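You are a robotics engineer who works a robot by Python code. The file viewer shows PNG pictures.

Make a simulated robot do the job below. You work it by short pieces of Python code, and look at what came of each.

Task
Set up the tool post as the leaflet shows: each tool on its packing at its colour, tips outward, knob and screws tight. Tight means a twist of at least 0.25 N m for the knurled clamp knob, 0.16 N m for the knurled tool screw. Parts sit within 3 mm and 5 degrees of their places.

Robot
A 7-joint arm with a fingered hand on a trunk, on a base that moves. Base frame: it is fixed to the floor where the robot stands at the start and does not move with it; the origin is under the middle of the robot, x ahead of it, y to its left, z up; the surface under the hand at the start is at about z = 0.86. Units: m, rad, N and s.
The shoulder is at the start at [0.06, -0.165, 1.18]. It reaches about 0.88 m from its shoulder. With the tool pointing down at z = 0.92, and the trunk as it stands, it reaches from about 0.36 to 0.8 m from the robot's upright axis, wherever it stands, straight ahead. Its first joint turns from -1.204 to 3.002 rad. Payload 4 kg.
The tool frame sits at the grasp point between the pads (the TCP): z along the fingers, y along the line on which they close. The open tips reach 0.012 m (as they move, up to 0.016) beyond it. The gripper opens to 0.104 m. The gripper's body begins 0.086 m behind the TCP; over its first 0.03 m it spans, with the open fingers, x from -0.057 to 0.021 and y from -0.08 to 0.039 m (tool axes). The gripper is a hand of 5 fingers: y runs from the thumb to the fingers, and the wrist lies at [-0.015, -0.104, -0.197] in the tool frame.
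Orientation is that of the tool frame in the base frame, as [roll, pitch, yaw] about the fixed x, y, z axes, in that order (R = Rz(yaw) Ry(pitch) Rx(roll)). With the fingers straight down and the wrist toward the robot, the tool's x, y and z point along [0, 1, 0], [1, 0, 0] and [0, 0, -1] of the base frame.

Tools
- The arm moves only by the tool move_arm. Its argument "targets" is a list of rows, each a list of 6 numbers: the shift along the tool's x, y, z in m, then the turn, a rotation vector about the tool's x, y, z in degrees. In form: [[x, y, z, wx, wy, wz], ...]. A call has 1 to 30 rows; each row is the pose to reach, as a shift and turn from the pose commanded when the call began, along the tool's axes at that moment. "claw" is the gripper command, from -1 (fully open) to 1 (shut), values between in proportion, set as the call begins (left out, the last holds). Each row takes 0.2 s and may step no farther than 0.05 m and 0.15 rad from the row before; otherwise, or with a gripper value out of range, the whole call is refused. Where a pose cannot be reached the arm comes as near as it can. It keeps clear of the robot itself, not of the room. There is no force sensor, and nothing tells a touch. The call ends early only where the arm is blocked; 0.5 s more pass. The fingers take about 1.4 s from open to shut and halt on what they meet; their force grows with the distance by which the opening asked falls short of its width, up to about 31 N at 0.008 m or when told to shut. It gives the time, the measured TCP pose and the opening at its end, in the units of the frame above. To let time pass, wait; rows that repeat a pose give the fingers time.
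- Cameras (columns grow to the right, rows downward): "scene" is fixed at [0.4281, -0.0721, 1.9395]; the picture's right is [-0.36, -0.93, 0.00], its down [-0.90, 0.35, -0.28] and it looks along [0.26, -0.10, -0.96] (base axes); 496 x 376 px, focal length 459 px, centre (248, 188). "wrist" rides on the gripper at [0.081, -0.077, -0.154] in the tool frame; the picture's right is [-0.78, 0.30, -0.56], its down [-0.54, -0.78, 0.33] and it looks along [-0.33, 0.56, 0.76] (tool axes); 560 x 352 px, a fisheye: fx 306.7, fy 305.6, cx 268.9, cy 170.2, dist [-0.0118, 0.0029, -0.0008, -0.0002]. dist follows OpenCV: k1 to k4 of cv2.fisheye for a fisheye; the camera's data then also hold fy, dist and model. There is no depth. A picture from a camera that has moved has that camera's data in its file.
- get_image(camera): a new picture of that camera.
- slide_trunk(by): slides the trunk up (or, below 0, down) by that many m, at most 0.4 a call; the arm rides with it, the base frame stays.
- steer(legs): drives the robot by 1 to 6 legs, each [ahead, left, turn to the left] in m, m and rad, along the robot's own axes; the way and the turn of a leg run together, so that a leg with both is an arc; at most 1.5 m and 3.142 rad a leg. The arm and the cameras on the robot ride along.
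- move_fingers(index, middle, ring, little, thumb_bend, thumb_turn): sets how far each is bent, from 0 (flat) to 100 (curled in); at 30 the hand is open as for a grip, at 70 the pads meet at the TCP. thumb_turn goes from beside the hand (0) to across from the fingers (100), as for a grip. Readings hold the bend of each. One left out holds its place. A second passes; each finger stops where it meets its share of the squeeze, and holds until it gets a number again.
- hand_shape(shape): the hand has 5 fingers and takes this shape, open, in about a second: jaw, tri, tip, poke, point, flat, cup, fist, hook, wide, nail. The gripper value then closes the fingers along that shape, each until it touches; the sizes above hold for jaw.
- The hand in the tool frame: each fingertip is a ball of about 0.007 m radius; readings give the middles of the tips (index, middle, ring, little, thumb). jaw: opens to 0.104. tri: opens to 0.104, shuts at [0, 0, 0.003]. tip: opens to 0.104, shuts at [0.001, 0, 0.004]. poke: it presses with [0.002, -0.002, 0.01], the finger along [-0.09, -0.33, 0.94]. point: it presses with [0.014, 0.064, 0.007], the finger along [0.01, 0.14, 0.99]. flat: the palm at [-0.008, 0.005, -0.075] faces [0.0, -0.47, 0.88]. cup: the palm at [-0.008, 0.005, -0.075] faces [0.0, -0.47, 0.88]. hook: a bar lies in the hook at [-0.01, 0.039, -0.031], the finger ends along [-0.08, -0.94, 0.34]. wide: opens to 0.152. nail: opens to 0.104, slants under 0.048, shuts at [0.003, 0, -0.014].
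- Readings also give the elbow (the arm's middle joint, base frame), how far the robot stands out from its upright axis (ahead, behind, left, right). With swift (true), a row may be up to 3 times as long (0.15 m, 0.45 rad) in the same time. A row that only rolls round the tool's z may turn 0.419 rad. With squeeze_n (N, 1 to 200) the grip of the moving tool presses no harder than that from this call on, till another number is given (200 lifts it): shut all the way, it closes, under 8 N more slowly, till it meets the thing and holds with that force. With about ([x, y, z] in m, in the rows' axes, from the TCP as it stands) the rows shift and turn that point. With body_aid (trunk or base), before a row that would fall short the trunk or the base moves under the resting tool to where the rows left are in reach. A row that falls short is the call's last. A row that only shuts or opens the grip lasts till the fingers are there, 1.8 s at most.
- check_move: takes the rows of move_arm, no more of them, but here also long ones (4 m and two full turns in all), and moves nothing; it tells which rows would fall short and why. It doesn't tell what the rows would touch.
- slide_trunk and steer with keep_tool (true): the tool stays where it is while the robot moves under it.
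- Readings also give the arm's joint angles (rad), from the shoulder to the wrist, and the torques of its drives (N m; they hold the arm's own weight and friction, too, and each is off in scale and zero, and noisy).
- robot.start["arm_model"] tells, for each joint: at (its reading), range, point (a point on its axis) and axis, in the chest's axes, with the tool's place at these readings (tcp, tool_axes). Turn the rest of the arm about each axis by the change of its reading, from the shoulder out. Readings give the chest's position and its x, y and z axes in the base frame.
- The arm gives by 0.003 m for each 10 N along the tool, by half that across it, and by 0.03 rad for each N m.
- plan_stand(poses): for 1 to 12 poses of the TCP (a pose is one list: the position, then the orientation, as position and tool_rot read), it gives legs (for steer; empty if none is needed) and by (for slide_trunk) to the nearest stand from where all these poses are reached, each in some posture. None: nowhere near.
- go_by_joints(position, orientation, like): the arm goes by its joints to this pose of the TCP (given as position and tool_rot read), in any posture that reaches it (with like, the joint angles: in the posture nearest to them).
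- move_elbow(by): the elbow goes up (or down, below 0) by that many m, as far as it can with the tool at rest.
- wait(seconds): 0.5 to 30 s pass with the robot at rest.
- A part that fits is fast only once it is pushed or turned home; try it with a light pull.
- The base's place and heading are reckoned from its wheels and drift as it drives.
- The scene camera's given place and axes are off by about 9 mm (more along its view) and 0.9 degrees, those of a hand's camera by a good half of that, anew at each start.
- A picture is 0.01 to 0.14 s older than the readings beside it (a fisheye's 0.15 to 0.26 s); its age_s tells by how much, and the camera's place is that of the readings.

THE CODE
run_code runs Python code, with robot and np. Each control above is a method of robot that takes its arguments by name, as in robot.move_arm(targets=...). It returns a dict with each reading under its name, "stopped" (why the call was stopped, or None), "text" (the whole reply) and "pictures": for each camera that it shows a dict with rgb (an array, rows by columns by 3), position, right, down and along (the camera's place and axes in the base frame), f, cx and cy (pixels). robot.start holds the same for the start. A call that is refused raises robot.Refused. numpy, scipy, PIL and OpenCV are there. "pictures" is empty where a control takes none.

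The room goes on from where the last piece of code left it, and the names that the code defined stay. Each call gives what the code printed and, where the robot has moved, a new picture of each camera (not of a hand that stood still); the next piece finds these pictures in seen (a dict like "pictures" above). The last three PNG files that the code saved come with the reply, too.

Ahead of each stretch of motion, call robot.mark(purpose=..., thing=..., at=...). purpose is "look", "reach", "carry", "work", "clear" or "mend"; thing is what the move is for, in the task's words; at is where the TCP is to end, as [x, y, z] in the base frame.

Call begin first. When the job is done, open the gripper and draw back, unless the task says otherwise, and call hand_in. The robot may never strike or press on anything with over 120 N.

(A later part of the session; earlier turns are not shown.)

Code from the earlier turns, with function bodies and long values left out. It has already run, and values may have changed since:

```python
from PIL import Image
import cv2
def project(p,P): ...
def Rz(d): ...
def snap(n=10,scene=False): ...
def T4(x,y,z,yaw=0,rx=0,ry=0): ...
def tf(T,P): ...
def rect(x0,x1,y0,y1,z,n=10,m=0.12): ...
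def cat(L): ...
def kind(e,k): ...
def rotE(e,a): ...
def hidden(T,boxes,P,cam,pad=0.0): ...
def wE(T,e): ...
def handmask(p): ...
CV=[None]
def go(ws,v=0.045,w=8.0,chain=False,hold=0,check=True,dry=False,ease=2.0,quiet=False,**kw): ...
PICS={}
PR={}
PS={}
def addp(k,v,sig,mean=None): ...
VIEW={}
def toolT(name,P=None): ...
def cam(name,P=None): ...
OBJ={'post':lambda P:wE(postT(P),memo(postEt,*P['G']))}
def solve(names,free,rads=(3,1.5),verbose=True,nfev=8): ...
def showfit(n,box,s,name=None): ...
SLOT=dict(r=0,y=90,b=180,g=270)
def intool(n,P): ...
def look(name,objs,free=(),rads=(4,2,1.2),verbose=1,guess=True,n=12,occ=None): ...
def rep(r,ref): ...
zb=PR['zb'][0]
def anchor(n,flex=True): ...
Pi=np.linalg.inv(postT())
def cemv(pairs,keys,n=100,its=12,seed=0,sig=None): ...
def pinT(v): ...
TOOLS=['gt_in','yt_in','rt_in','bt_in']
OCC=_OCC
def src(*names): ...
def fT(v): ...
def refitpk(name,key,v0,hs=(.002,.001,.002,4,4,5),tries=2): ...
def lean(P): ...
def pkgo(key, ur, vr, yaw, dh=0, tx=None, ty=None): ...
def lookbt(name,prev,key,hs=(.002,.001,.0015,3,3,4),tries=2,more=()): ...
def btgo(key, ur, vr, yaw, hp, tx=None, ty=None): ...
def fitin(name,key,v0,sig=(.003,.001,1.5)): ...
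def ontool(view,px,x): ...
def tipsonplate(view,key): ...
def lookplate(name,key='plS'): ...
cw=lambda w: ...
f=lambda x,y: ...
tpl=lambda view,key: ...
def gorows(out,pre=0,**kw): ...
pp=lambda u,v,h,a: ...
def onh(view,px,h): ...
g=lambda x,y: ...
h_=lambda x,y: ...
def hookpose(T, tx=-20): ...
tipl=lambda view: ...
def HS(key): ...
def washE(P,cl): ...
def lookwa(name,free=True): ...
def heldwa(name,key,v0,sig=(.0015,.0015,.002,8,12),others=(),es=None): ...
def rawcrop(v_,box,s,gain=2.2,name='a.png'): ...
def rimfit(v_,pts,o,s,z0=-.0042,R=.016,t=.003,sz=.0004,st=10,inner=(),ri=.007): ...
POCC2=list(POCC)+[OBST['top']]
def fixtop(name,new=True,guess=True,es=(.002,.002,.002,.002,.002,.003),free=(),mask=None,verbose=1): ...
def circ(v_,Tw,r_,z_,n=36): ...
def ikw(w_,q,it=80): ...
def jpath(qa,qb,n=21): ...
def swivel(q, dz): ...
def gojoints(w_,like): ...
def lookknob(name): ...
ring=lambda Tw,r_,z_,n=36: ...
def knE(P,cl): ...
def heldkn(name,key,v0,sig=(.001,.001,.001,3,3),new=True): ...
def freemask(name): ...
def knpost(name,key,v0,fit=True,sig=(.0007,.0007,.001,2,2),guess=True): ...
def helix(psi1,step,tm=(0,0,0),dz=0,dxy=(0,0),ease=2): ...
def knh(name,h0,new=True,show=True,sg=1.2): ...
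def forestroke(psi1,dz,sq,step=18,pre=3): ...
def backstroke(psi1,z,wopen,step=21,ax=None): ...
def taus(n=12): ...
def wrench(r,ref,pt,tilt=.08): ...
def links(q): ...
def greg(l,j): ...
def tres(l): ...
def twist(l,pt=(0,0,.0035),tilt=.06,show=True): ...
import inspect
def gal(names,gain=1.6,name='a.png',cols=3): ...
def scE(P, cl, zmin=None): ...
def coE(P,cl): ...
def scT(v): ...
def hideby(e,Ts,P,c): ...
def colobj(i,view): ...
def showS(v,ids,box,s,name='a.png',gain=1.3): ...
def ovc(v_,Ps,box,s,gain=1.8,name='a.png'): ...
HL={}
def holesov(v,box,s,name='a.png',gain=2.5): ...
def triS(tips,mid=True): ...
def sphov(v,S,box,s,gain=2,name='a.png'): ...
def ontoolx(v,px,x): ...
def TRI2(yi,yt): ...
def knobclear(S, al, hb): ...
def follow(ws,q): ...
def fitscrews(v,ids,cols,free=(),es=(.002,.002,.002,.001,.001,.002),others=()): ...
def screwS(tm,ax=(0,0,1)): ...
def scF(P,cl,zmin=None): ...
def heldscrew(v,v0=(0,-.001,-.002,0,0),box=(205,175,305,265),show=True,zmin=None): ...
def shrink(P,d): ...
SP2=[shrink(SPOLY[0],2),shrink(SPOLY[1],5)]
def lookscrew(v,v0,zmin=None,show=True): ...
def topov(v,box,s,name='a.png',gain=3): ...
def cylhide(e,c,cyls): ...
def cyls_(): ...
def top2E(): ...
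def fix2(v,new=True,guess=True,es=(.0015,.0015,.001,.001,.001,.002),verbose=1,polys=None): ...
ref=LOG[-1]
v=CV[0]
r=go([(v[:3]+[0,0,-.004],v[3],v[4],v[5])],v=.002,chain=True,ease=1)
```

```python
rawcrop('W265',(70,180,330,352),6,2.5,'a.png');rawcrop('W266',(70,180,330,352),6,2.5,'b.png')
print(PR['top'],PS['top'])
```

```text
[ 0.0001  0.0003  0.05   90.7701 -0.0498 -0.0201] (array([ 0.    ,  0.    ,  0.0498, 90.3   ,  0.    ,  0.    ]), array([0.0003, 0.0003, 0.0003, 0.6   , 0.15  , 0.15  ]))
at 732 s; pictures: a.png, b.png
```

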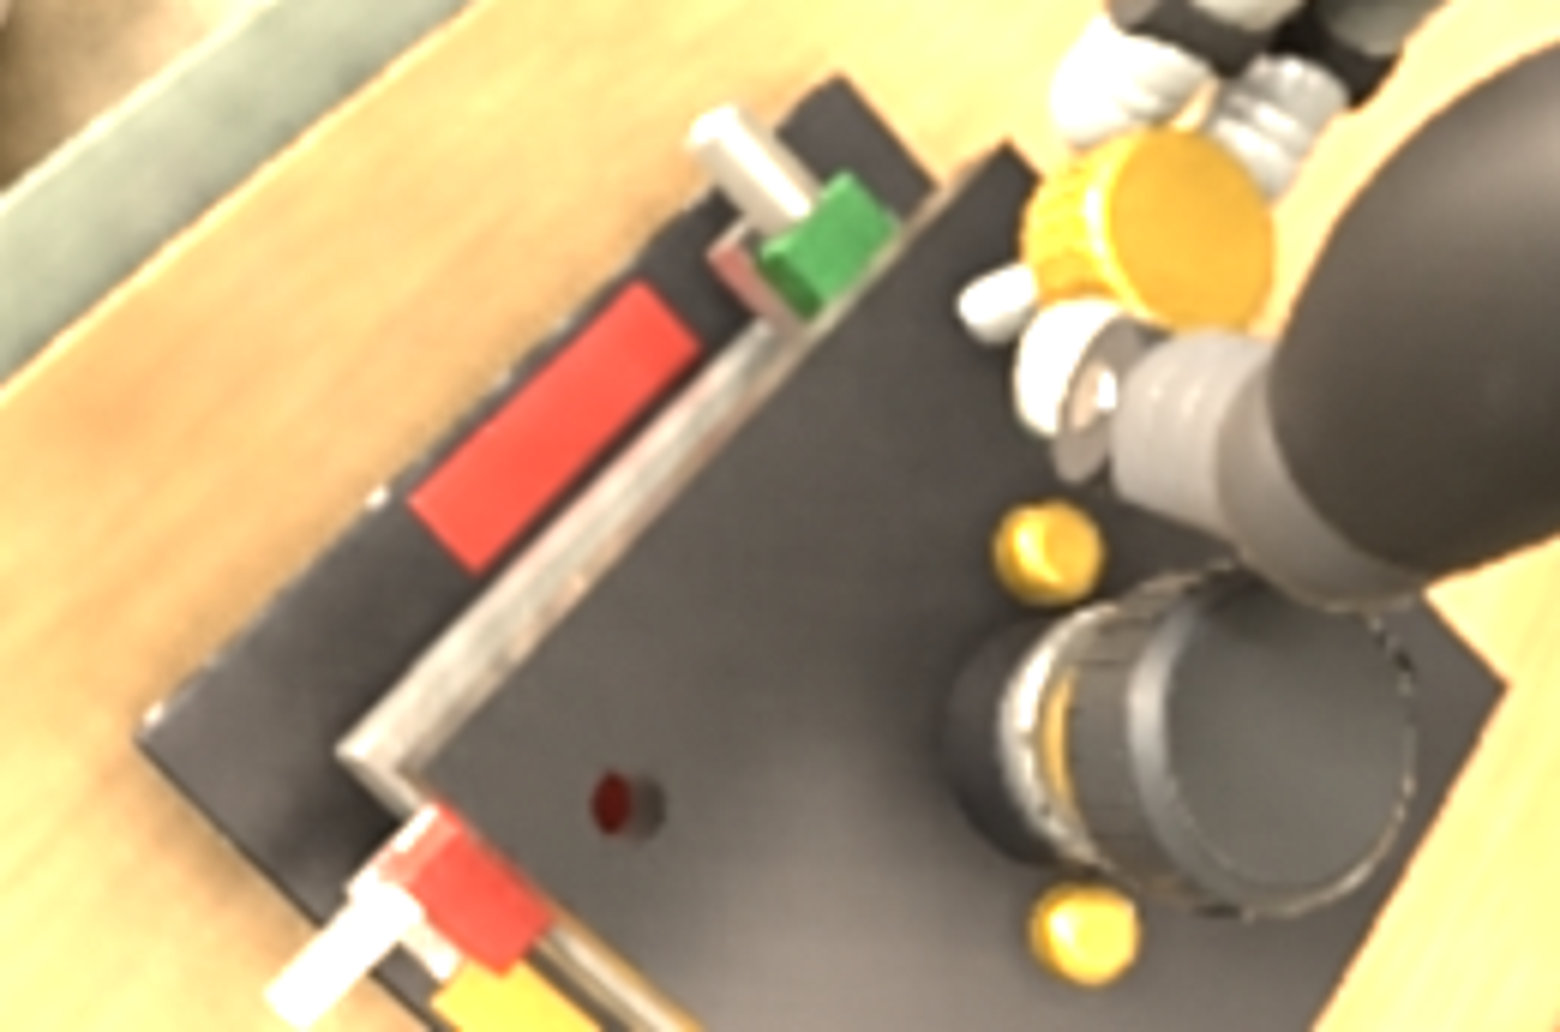

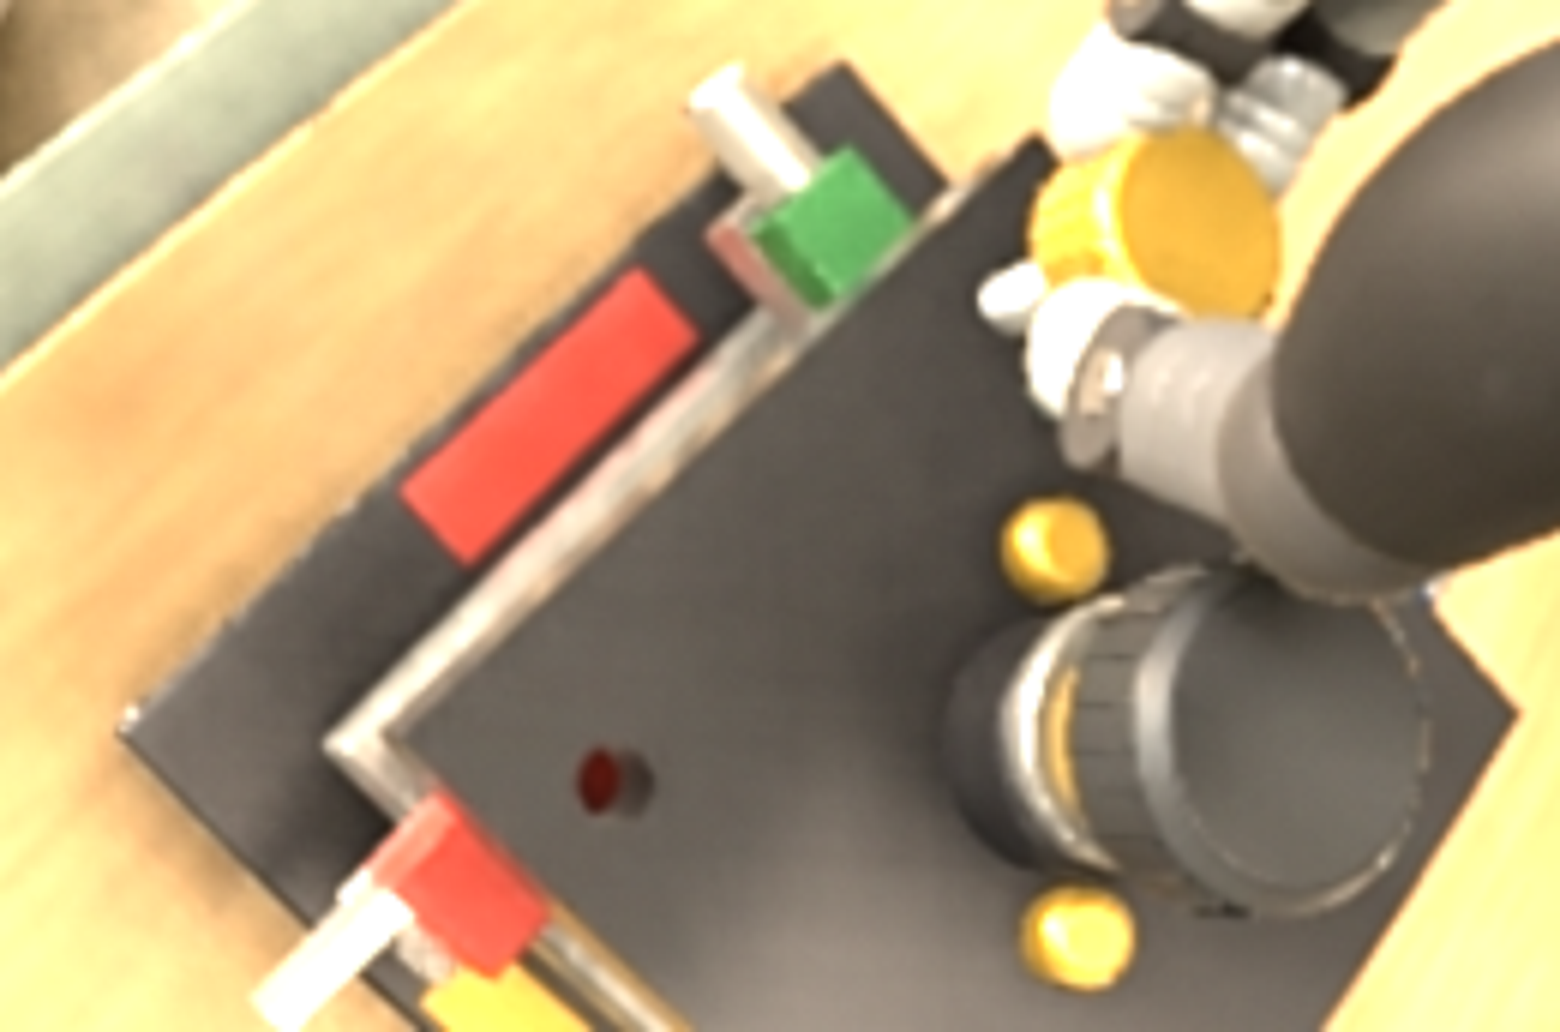

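```python
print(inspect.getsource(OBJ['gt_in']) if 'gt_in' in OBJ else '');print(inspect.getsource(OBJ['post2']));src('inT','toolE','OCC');print(POCC2)
e=OBJ['post2'](PR);print(len(e[0]),np.unique(((e[0][:,2]-zb)*1000).round(0),return_counts=True))
```

```text
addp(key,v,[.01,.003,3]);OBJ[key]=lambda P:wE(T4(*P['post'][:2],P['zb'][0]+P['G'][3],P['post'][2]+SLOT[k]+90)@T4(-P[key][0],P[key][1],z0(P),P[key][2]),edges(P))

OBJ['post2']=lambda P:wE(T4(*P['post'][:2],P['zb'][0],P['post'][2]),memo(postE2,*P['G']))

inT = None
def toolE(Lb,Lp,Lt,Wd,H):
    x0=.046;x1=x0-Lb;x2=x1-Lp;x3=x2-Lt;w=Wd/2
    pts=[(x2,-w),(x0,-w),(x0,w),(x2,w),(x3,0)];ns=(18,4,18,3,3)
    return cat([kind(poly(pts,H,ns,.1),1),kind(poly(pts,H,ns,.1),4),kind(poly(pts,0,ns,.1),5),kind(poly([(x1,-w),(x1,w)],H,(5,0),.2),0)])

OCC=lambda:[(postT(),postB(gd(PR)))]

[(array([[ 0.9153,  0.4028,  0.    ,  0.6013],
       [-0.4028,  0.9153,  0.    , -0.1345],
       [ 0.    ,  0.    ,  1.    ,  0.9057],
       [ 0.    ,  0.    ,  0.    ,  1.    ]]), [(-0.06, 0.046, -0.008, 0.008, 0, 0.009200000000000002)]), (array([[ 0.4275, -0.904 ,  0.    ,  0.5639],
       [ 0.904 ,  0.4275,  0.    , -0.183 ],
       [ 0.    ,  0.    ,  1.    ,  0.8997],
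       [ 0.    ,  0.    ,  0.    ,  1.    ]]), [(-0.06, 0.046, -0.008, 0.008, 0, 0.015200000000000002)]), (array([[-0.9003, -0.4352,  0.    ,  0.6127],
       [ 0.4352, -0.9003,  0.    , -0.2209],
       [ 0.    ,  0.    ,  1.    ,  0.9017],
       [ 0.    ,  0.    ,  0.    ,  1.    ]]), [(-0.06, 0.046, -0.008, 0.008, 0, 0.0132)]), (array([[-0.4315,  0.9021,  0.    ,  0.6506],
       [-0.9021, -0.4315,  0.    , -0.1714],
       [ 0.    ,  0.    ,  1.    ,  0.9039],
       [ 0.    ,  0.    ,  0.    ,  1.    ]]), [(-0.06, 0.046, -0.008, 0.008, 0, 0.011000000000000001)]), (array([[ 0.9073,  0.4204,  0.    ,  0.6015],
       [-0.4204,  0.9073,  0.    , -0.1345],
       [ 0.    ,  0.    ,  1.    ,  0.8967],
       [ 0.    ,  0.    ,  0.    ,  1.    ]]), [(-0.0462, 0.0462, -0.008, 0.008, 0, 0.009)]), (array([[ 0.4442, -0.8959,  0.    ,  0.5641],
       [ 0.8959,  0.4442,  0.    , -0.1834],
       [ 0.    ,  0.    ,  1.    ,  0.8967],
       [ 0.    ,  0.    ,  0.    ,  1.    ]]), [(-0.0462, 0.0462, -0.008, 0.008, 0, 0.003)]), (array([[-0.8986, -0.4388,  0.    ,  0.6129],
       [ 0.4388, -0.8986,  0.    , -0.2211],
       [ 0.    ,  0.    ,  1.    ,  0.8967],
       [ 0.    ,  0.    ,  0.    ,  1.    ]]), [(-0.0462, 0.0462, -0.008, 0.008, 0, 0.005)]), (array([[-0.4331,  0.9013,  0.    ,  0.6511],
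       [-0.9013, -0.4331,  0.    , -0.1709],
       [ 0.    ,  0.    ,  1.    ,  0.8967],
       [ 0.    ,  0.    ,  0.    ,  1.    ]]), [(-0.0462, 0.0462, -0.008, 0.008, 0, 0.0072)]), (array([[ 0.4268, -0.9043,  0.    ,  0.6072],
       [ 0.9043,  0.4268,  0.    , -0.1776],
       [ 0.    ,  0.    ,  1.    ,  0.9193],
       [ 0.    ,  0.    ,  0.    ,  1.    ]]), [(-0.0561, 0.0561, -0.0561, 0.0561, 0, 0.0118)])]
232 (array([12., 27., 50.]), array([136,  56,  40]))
at 732 s; pictures: none, as the robot has not moved
```

```python
def baseE():
    a,t=PR['G'][:2];T=T4(*PR['post'][:2],PR['zb'][0],PR['post'][2]);return wE(T,cat([kind(rect(-a,a,-a,a,t,24),1),kind(rect(-a,a,-a,a,0,24),2)]))
def vis_(v,e,occ=True):
    c=cam(v)['position'];e=cylhide(e,c,cyls_());K=e[3].copy()
    if occ:
        for T,B in OCC()+POCC2: K[hidden(T,B,e[0],c)]=3
    m=cv2.dilate(handmask(VIEW[v]['p']),np.ones((9,9),np.uint8));uv=project(cam(v),e[0]);bad=(uv[:,0]<4)|(uv[:,0]>555)|(uv[:,1]<4)|(uv[:,1]>347);bad[~bad]=m[uv[~bad,1].astype(int),uv[~bad,0].astype(int)]>0
    return np.where(bad,3,K)
def top3E():
    a,t=PR['PG'][:2];L=[kind(rect(-a,a,-a,a,t,20),1),kind(rect(-a,a,-a,a,0,12),2)]
    for k in range(4): L.append(rotE(kind(circ(-.0365,-.0422,t,.0041,14),0),90*k))
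    return cat(L)
TE3=top3E()
def fix3(v,new=True,guess=True,es=(.001,.001,.001,.001,.001,.002),verbose=1,polys=None,yaw0=None,ysig=1.5):
    # camera from the base, the plate's yaw and shift free
    if new: look(v,[],guess=guess)
    V=VIEW[v];V['occ']=[]
    if polys is not None: V['p']['polys']=polys
    key='tp'+v;addp(key,[0.0001,0.0003,YAW[0] if yaw0 is None else yaw0],[.0005,.0005,3]);TT=lambda P:fT([P[key][0],P[key][1],.05,P[key][2]])
    K1=vis_(v,wE(TT(PR),TE3),occ=False);e2=OBJ['post2'](PR);e2=e2[:3]+(vis_(v,e2),);e3=baseE();e3=e3[:3]+(vis_(v,e3),)
    OBJ['t3@'+v]=lambda P:wE(TT(P),TE3)[:3]+(K1,);OBJ['p2@'+v]=lambda P:e2;OBJ['b3@'+v]=lambda P:e3;ob=['t3@'+v,'p2@'+v,'b3@'+v]
    e0=PR['e_'+v].copy();k0=PR[key].copy();best=None
    for sd in range(3):
        PR['e_'+v]=e0.copy();PR[key]=k0.copy();s_=cemv([(v,o) for o in ob],['e_'+v,key],n=70,its=10,sig=list(es)+[.0002,.0002,ysig],seed=sd)
        if best is None or s_[0]>best[0]: best=(s_[0],PR['e_'+v].copy(),PR[key].copy())
    PR['e_'+v],PR[key]=best[1:];V.update(objs=ob,M={});solve([v],[key],(1.5,1.1),verbose=verbose);return key
YAW=[90.7]
for v in('W265','W266'):
    PR['e_'+v][:]=[.001,-.002,0,0,0,0.001];fix3(v,new=False,yaw0=90)
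showfit('W266',(70,180,330,352),6,'a.png')
def toolov(v,keys,box,s,name='b.png',gain=2.2):
    Ps=[]
    for k in keys: e=OBJ[k](PR);Ps.append((e[0][(e[3]!=3)&(e[3]!=5)],'blue'))
    return ovc(v,Ps,box,s,gain,name)
a=toolov('W265',TOOLS,(95,180,245,352),6,None);b=toolov('W266',TOOLS,(95,180,245,352),6,None);o=Image.new('RGB',(1800,1032));o.paste(a,(0,0));o.paste(b,(900,0));o.save('b.png')
```

```text
tpW265 [ 0.      0.0005 90.9109] +- [0.0002 0.0002 0.1745]
e_W265 [ 0.0017 -0.0018 -0.0001 -0.0008 -0.0001  0.0012] +- [0.0002 0.0002 0.0003 0.0019 0.0018 0.0017]
{'W265': (92, 0.11)} cost 20.7 3.6
tpW266 [ 0.0002  0.0001 88.216 ] +- [0.0002 0.0002 0.1767]
e_W266 [ 0.0024 -0.0011  0.0006 -0.0007  0.      0.0002] +- [0.0002 0.0002 0.0003 0.0018 0.0018 0.0017]
{'W266': (92, 0.12)} cost 22.7 4.0
at 732 s; pictures: a.png, b.png
```

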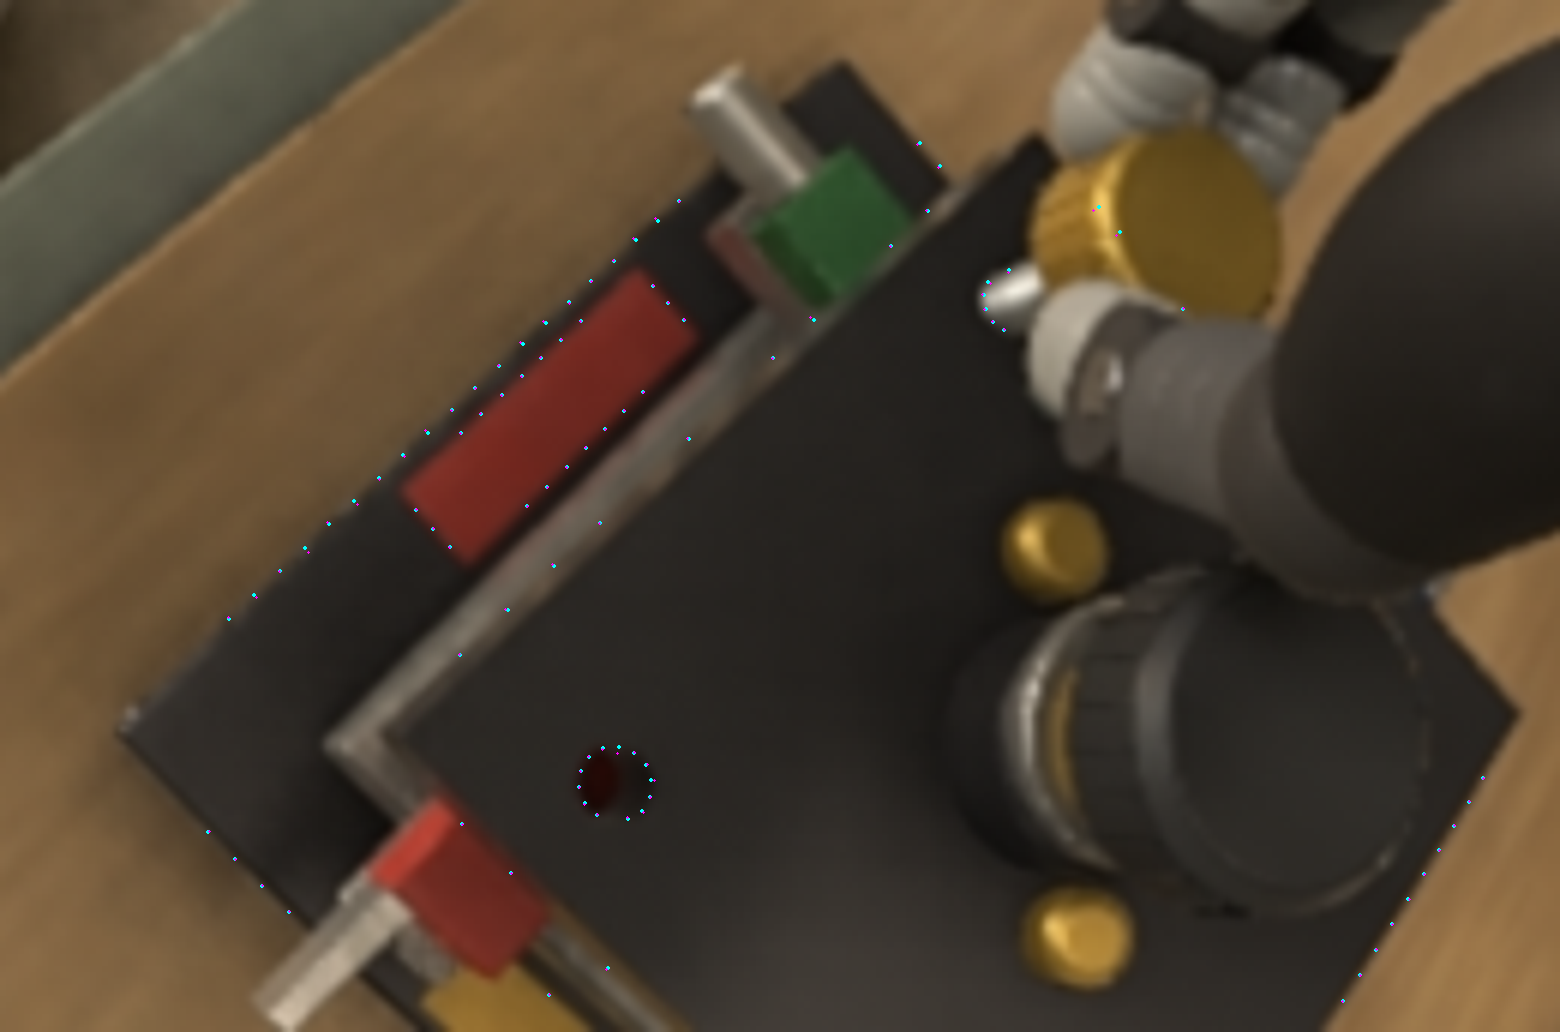

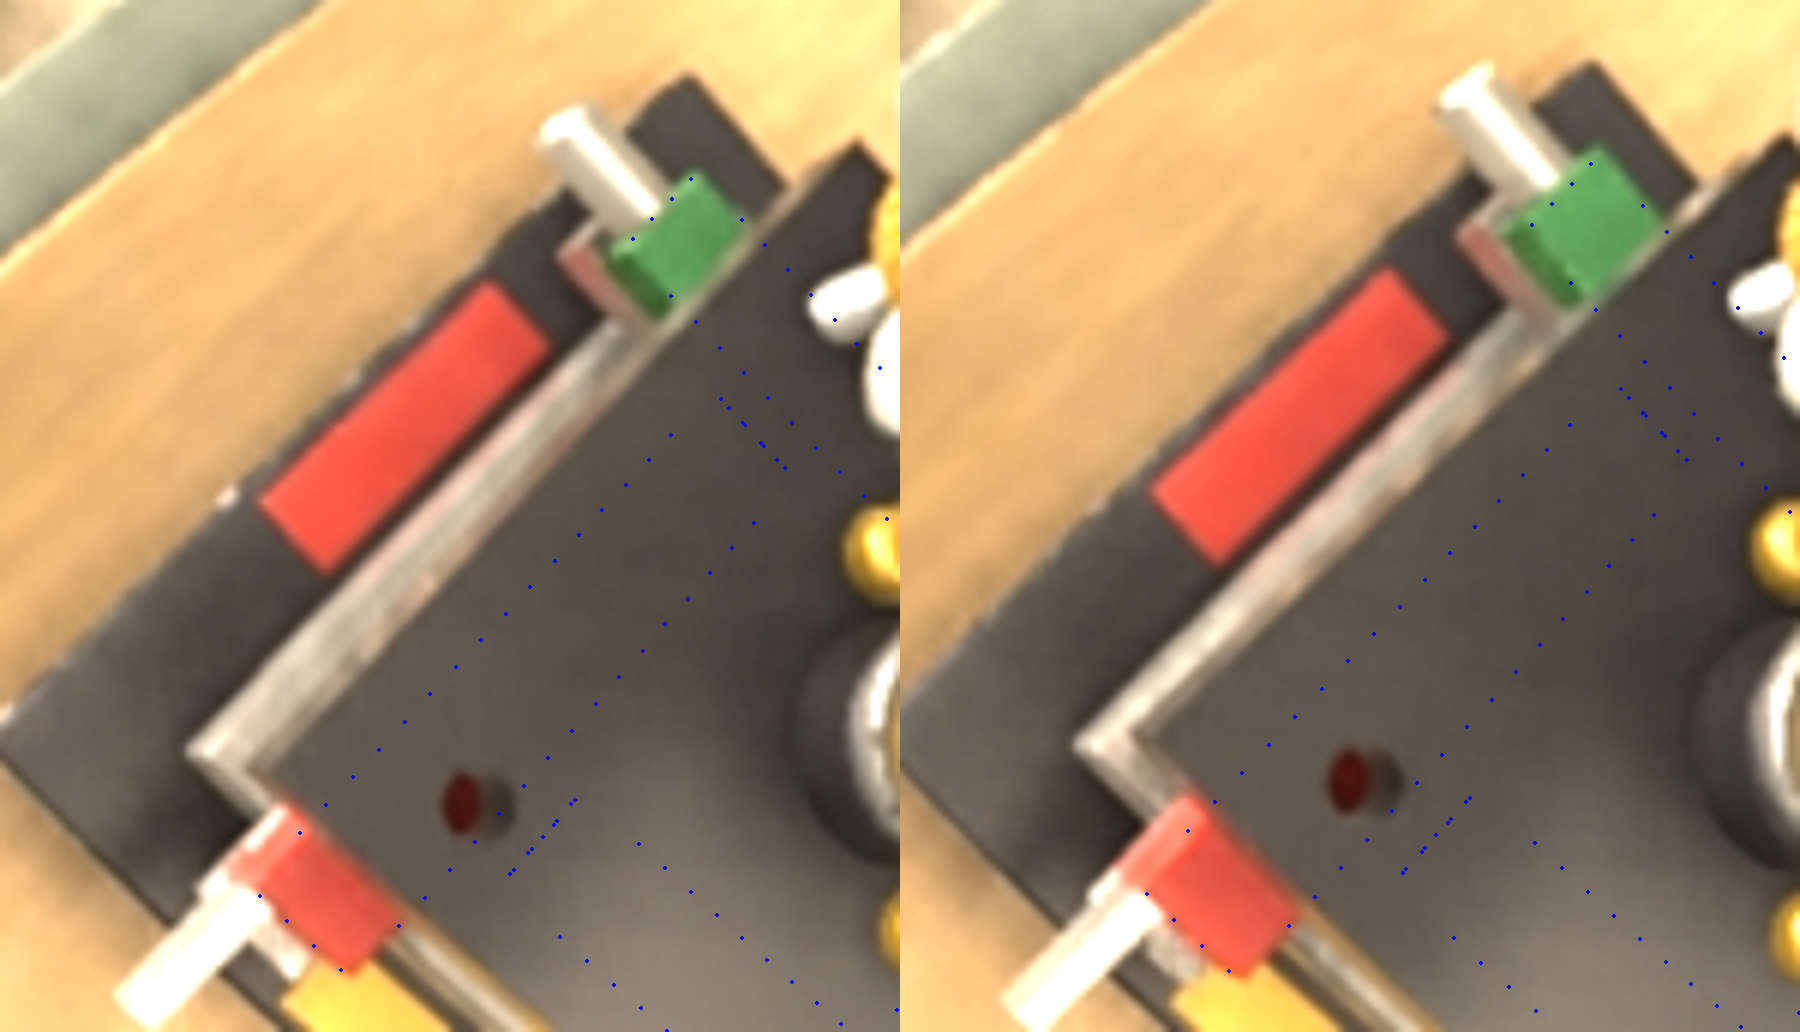

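```python
box=(170,180,295,260)
rawcrop('W265',box,13,1.8,'a.png');rawcrop('W266',box,13,1.8,'b.png')
for v in('W265','W266'):
    k_=heldscrew(v,PR['hsW265'],zmin=-.036,show=False);Ts=Pi@toolT(v)@pinT(PR[k_]);print(v,'top',(Ts[:3,3]*1000).round(1),'axis',Ts[:3,2].round(3),'hole',(tf(Pi@fT([*PR['tp'+v][:2],.05,PR['tp'+v][2]]),Rz(180)@np.array([-.0365,-.0422,.0118]))*1000).round(1),'tcp',(tf(Pi,toolT(v)[:3,3])*1000).round(1))
```

```text
(np.float64(39.0), array([-0.0026,  0.0015, -0.0015,  1.888 ,  0.922 ]))
hsW265 [-0.0024  0.0013 -0.0017  2.2529  0.4637] +- [0.0004 0.0005 0.0008 0.7943 0.5857]
e_W265 [ 0.0017 -0.0018 -0.0001 -0.0008 -0.0001  0.0011] +- [0.0002 0.0001 0.0002 0.0016 0.0015 0.0014]
{'W265': (143, 0.19)} cost 39.5 3.2
tip in tool [-2.  -0.6 49. ] post [-42.5  36.   55.2]
W265 top [-42.6  35.2 105.9] axis [-0.001 -0.015  1.   ] hole [-42.7  36.4  61.8] tcp [-44.4  33.2 104.1]
(np.float64(39.3), array([-0.0029,  0.0018, -0.0022,  3.2476,  1.4028]))
hsW266 [-0.0026  0.0023 -0.0025  4.1362  1.0177] +- [0.0004 0.0004 0.0007 0.6652 0.563 ]
e_W266 [ 0.0024 -0.0011  0.0006 -0.0008 -0.      0.0001] +- [0.0002 0.0001 0.0002 0.0016 0.0015 0.0015]
{'W266': (140, 0.16)} cost 41.3 4.6
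tip in tool [-1.7 -1.3 48.1] post [-40.6  36.5  51.2]
W266 top [-40.8  37.7 101.9] axis [-0.004  0.023  1.   ] hole [-40.9  37.9  61.8] tcp [-42.5  34.7  99.2]
at 732 s; pictures: a.png, b.png
```

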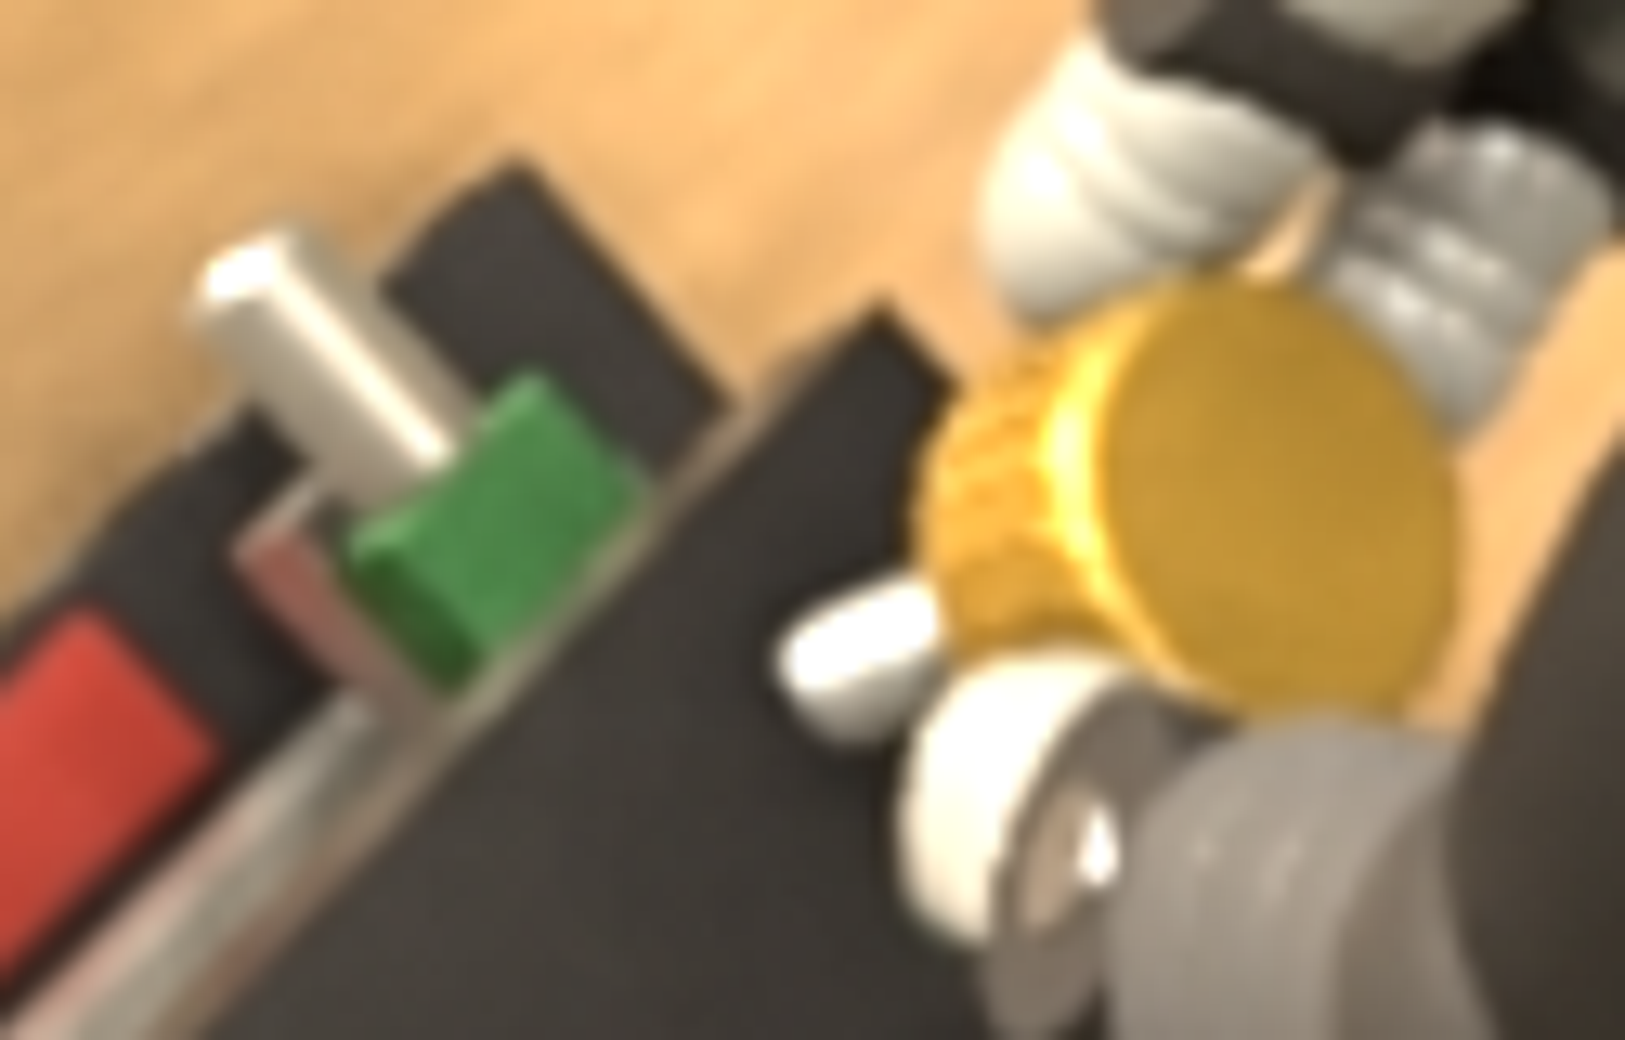

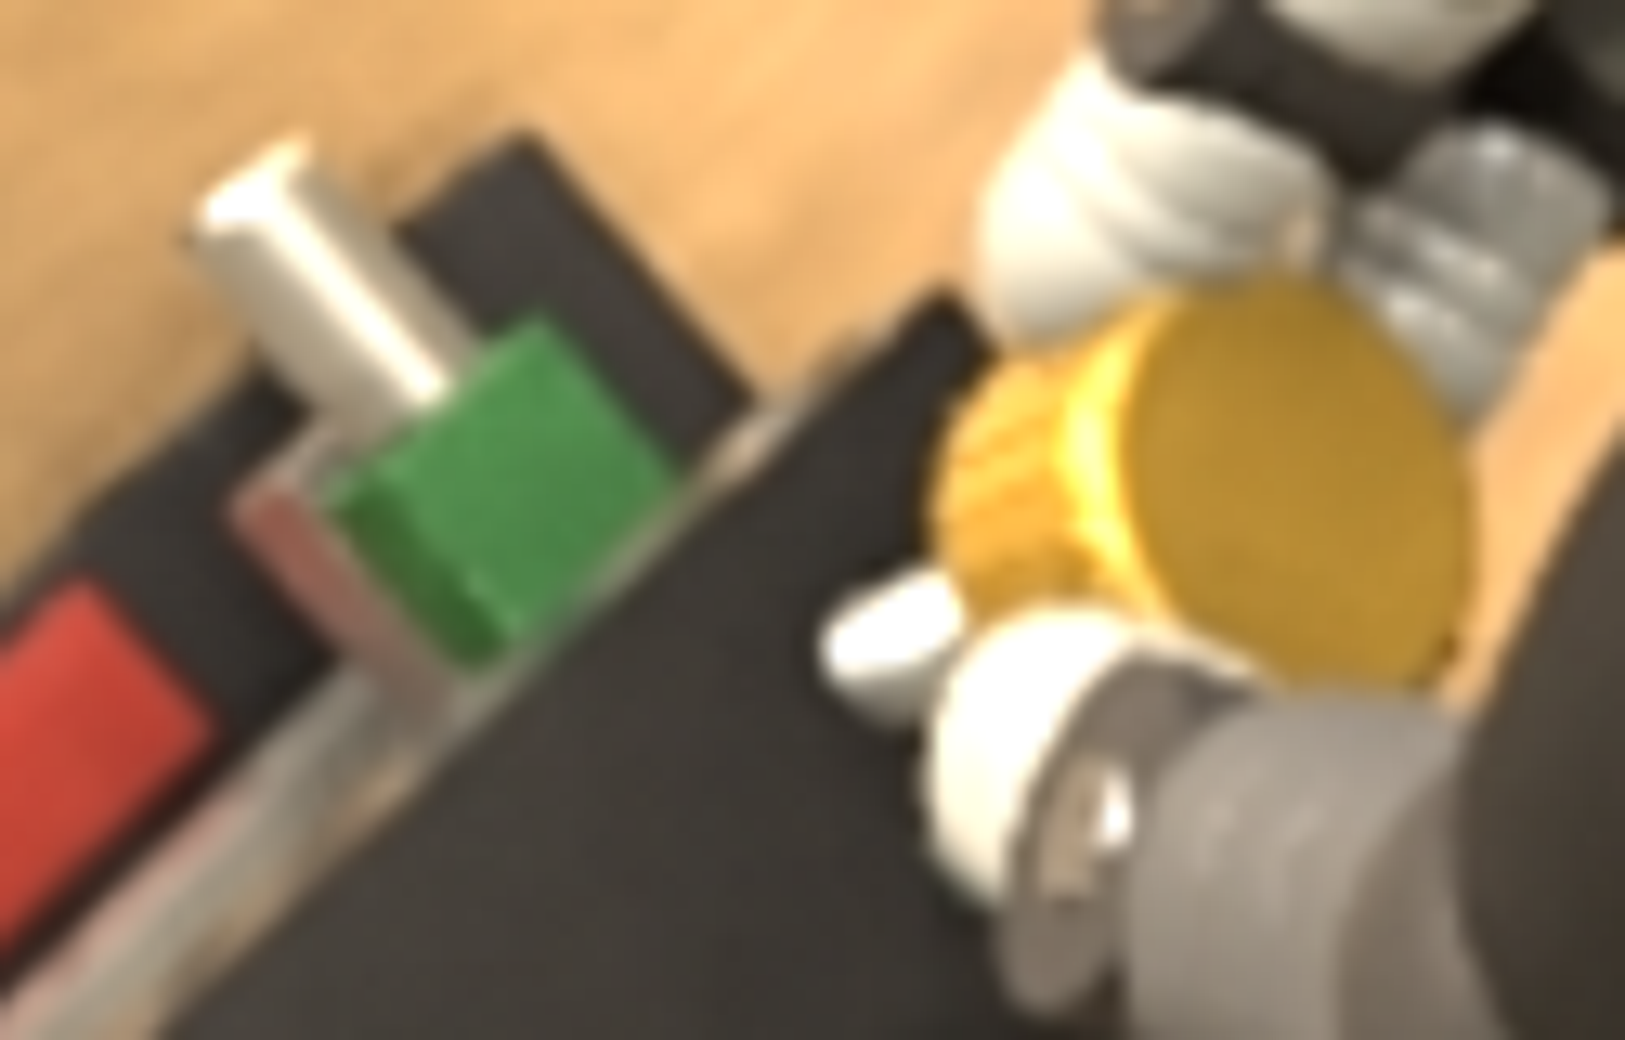

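```python
print(SLOT)
for v,pts in(('W265',[(535,375),(352,545)]),('W266',[(542,318),(365,472)])):
    print(v,'green top corners',[onh(v,(170+x/13,180+y/13),45.3) for x,y in pts])
for v,pts in(('W265',[(235,548)]),('W266',[(230,515)])):
    print(v,'packing foot corner',[onh(v,(170+x/13,180+y/13),27.2) for x,y in pts])
for v,pts in(('W265',[(250,268)]),('W266',[(255,188)])):
    print(v,'green tip',[onh(v,(170+x/13,180+y/13),41) for x,y in pts])
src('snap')
print([k for k in PICS if k.startswith('S')][-8:],[k for k in VIEW if k.startswith('S')][-8:])
sp=snap(12,scene=True);a=np.clip(sp['f32'][180:285,220:330]*1.6,0,255).astype(np.uint8);Image.fromarray(a).resize((1100,1050),Image.BICUBIC).save('a.png')
a=rawcrop('W265',(100,300,200,352),9,1.5);b=rawcrop('W266',(100,300,200,352),9,1.5);o=Image.new('RGB',(900,936));o.paste(a,(0,0));o.paste(b,(0,468));o.save('b.png')
a=np.clip(sp['f32'][180:285,220:330]*1.6,0,255).astype(np.uint8);Image.fromarray(a).resize((1100,1050),Image.BICUBIC).save('a.png')
```

```text
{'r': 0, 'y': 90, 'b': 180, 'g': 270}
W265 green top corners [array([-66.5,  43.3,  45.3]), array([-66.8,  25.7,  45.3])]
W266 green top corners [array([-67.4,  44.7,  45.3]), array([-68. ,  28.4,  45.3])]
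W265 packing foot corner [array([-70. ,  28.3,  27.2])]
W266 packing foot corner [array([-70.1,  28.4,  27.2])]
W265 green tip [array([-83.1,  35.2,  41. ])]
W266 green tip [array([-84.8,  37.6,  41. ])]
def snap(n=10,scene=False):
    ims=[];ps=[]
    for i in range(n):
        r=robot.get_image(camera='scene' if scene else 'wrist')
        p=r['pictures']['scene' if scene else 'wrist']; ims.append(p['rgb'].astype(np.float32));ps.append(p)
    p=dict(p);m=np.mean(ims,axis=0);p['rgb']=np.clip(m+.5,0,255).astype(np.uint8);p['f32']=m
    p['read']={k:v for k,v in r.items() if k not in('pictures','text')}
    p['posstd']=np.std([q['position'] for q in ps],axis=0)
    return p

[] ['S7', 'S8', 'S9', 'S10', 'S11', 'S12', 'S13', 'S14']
at 732 s; pictures: b.png, a.png
```

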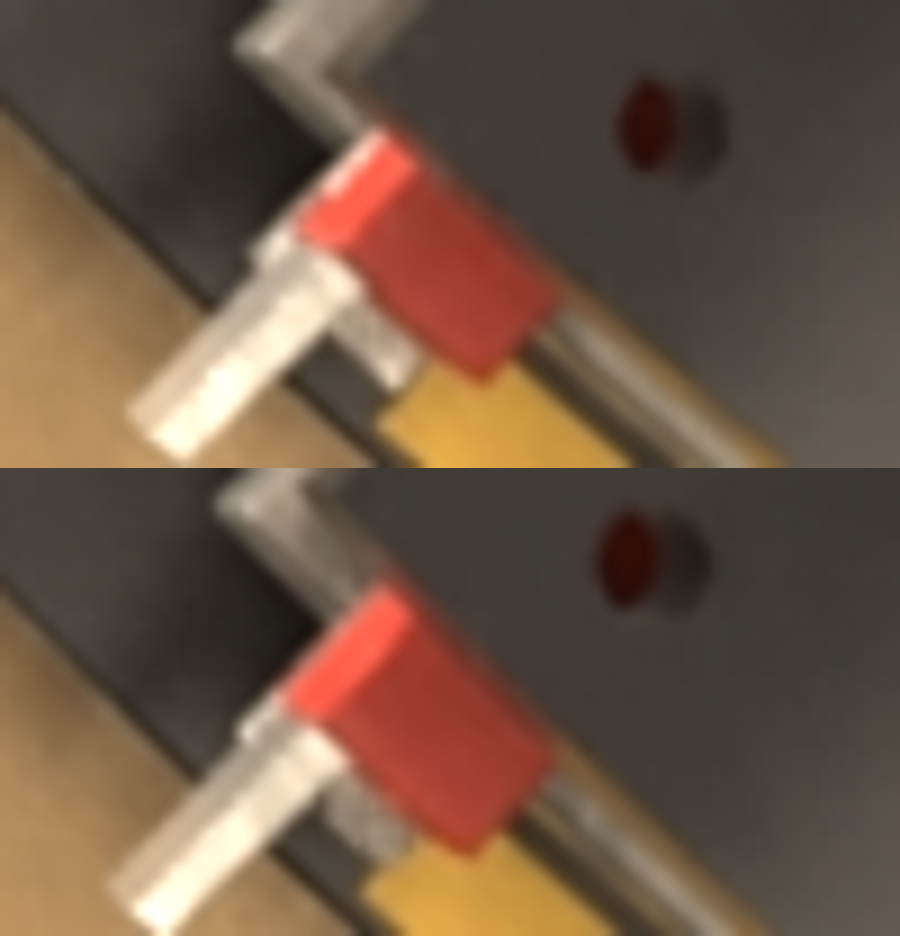

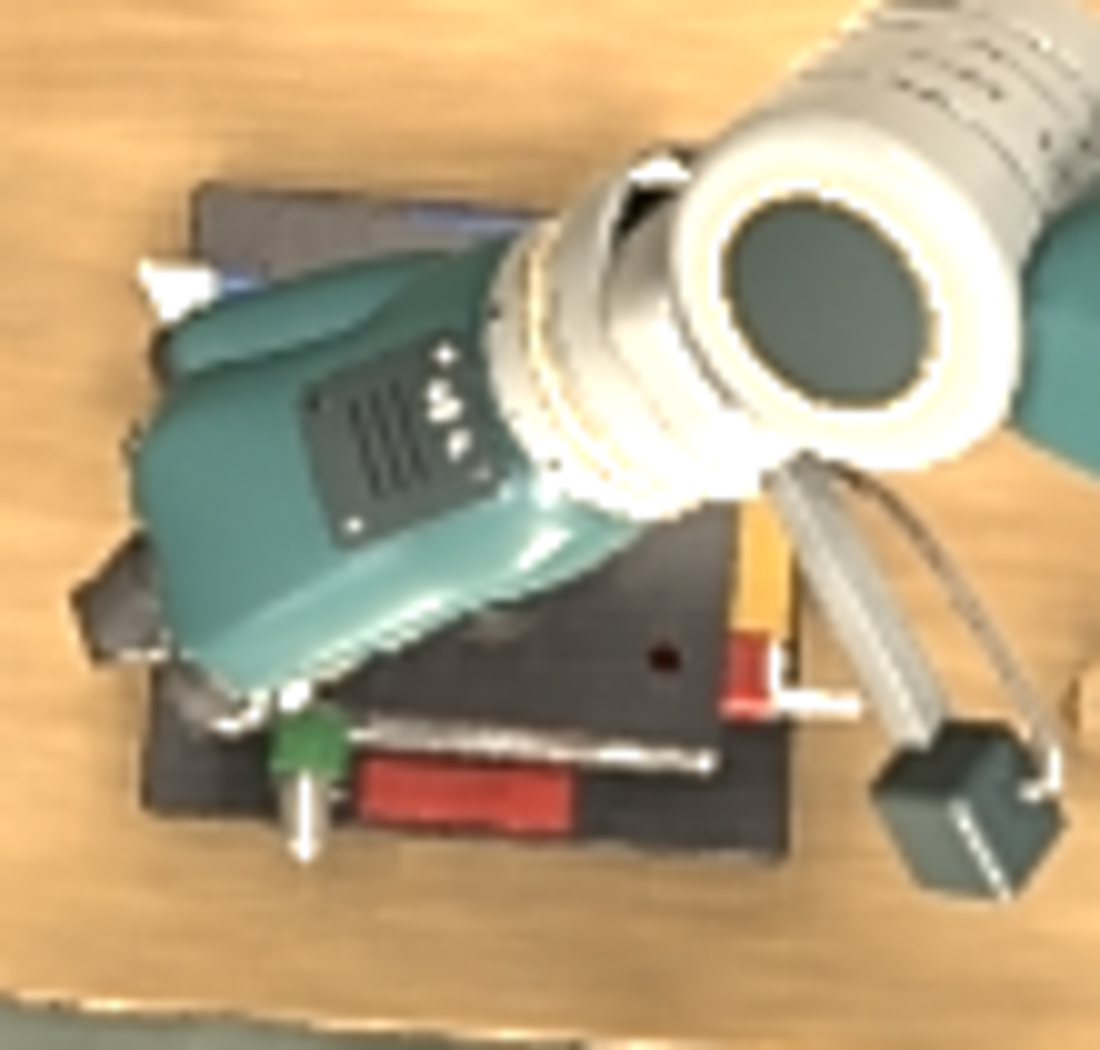

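```python
def tooledges(v,key):
    e=OBJ[key](PR);c=cam(v)['position'];K=e[3].copy();Tp=fT([*PR['tp'+v][:2],.05,PR['tp'+v][2]]);K[hidden(Tp,[(-.0575,.0575,-.0575,.0575,0,.0118)],e[0],c)]=3
    OBJ[key+'@'+v]=lambda P:OBJ[key](P)[:3]+(K,);return key+'@'+v
for v in('W265','W266'):
    for key in('gt_in','rt_in'):
        sv=PR[key].copy(),PS[key];PS[key]=(sv[0].copy(),np.array([.002,.0004,2.]));o_=tooledges(v,key)
        cemv([(v,o_)],[key],n=60,its=8,sig=[.001,.0003,1.2]);ob=VIEW[v]['objs'];VIEW[v]['objs']=[o for o in ob if '_in' not in o]+[o_];solve([v],[key],(1.5,1.1),verbose=0)
        print(v,key,(PR[key][:2]*1000).round(1),PR[key][2].round(2),len(VIEW[v]['M'][o_][0]));NEW=PR[key].copy();PR[key],PS[key]=sv;VIEW[v]['objs']=[o for o in ob if '_in' not in o];VIEW[v]['M'].pop(o_)
a=rawcrop('W265',(215,265,315,340),9,3);b=rawcrop('W266',(215,265,315,340),9,3);o=Image.new('RGB',(1800,675));o.paste(a,(0,0));o.paste(b,(900,0));o.save('a.png')
print(PR['G'],PR['LG'])
```

```text
W265 gt_in [24.  36.4] 1.39 3
W265 rt_in [23.2 36.9] -1.42 1
W266 gt_in [24.1 36.5] 0.39 3
W266 rt_in [23.2 36.8] 0.81 3
[0.0748 0.0119 0.0556 0.0272 0.0592 0.0724 0.0242 0.0171 0.0062 0.0281 0.0498] [ 0.0474  0.0503  0.0116 -0.0275 -0.0113  0.0143  0.0283 -0.023   0.0449]
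at 732 s; pictures: a.png
```

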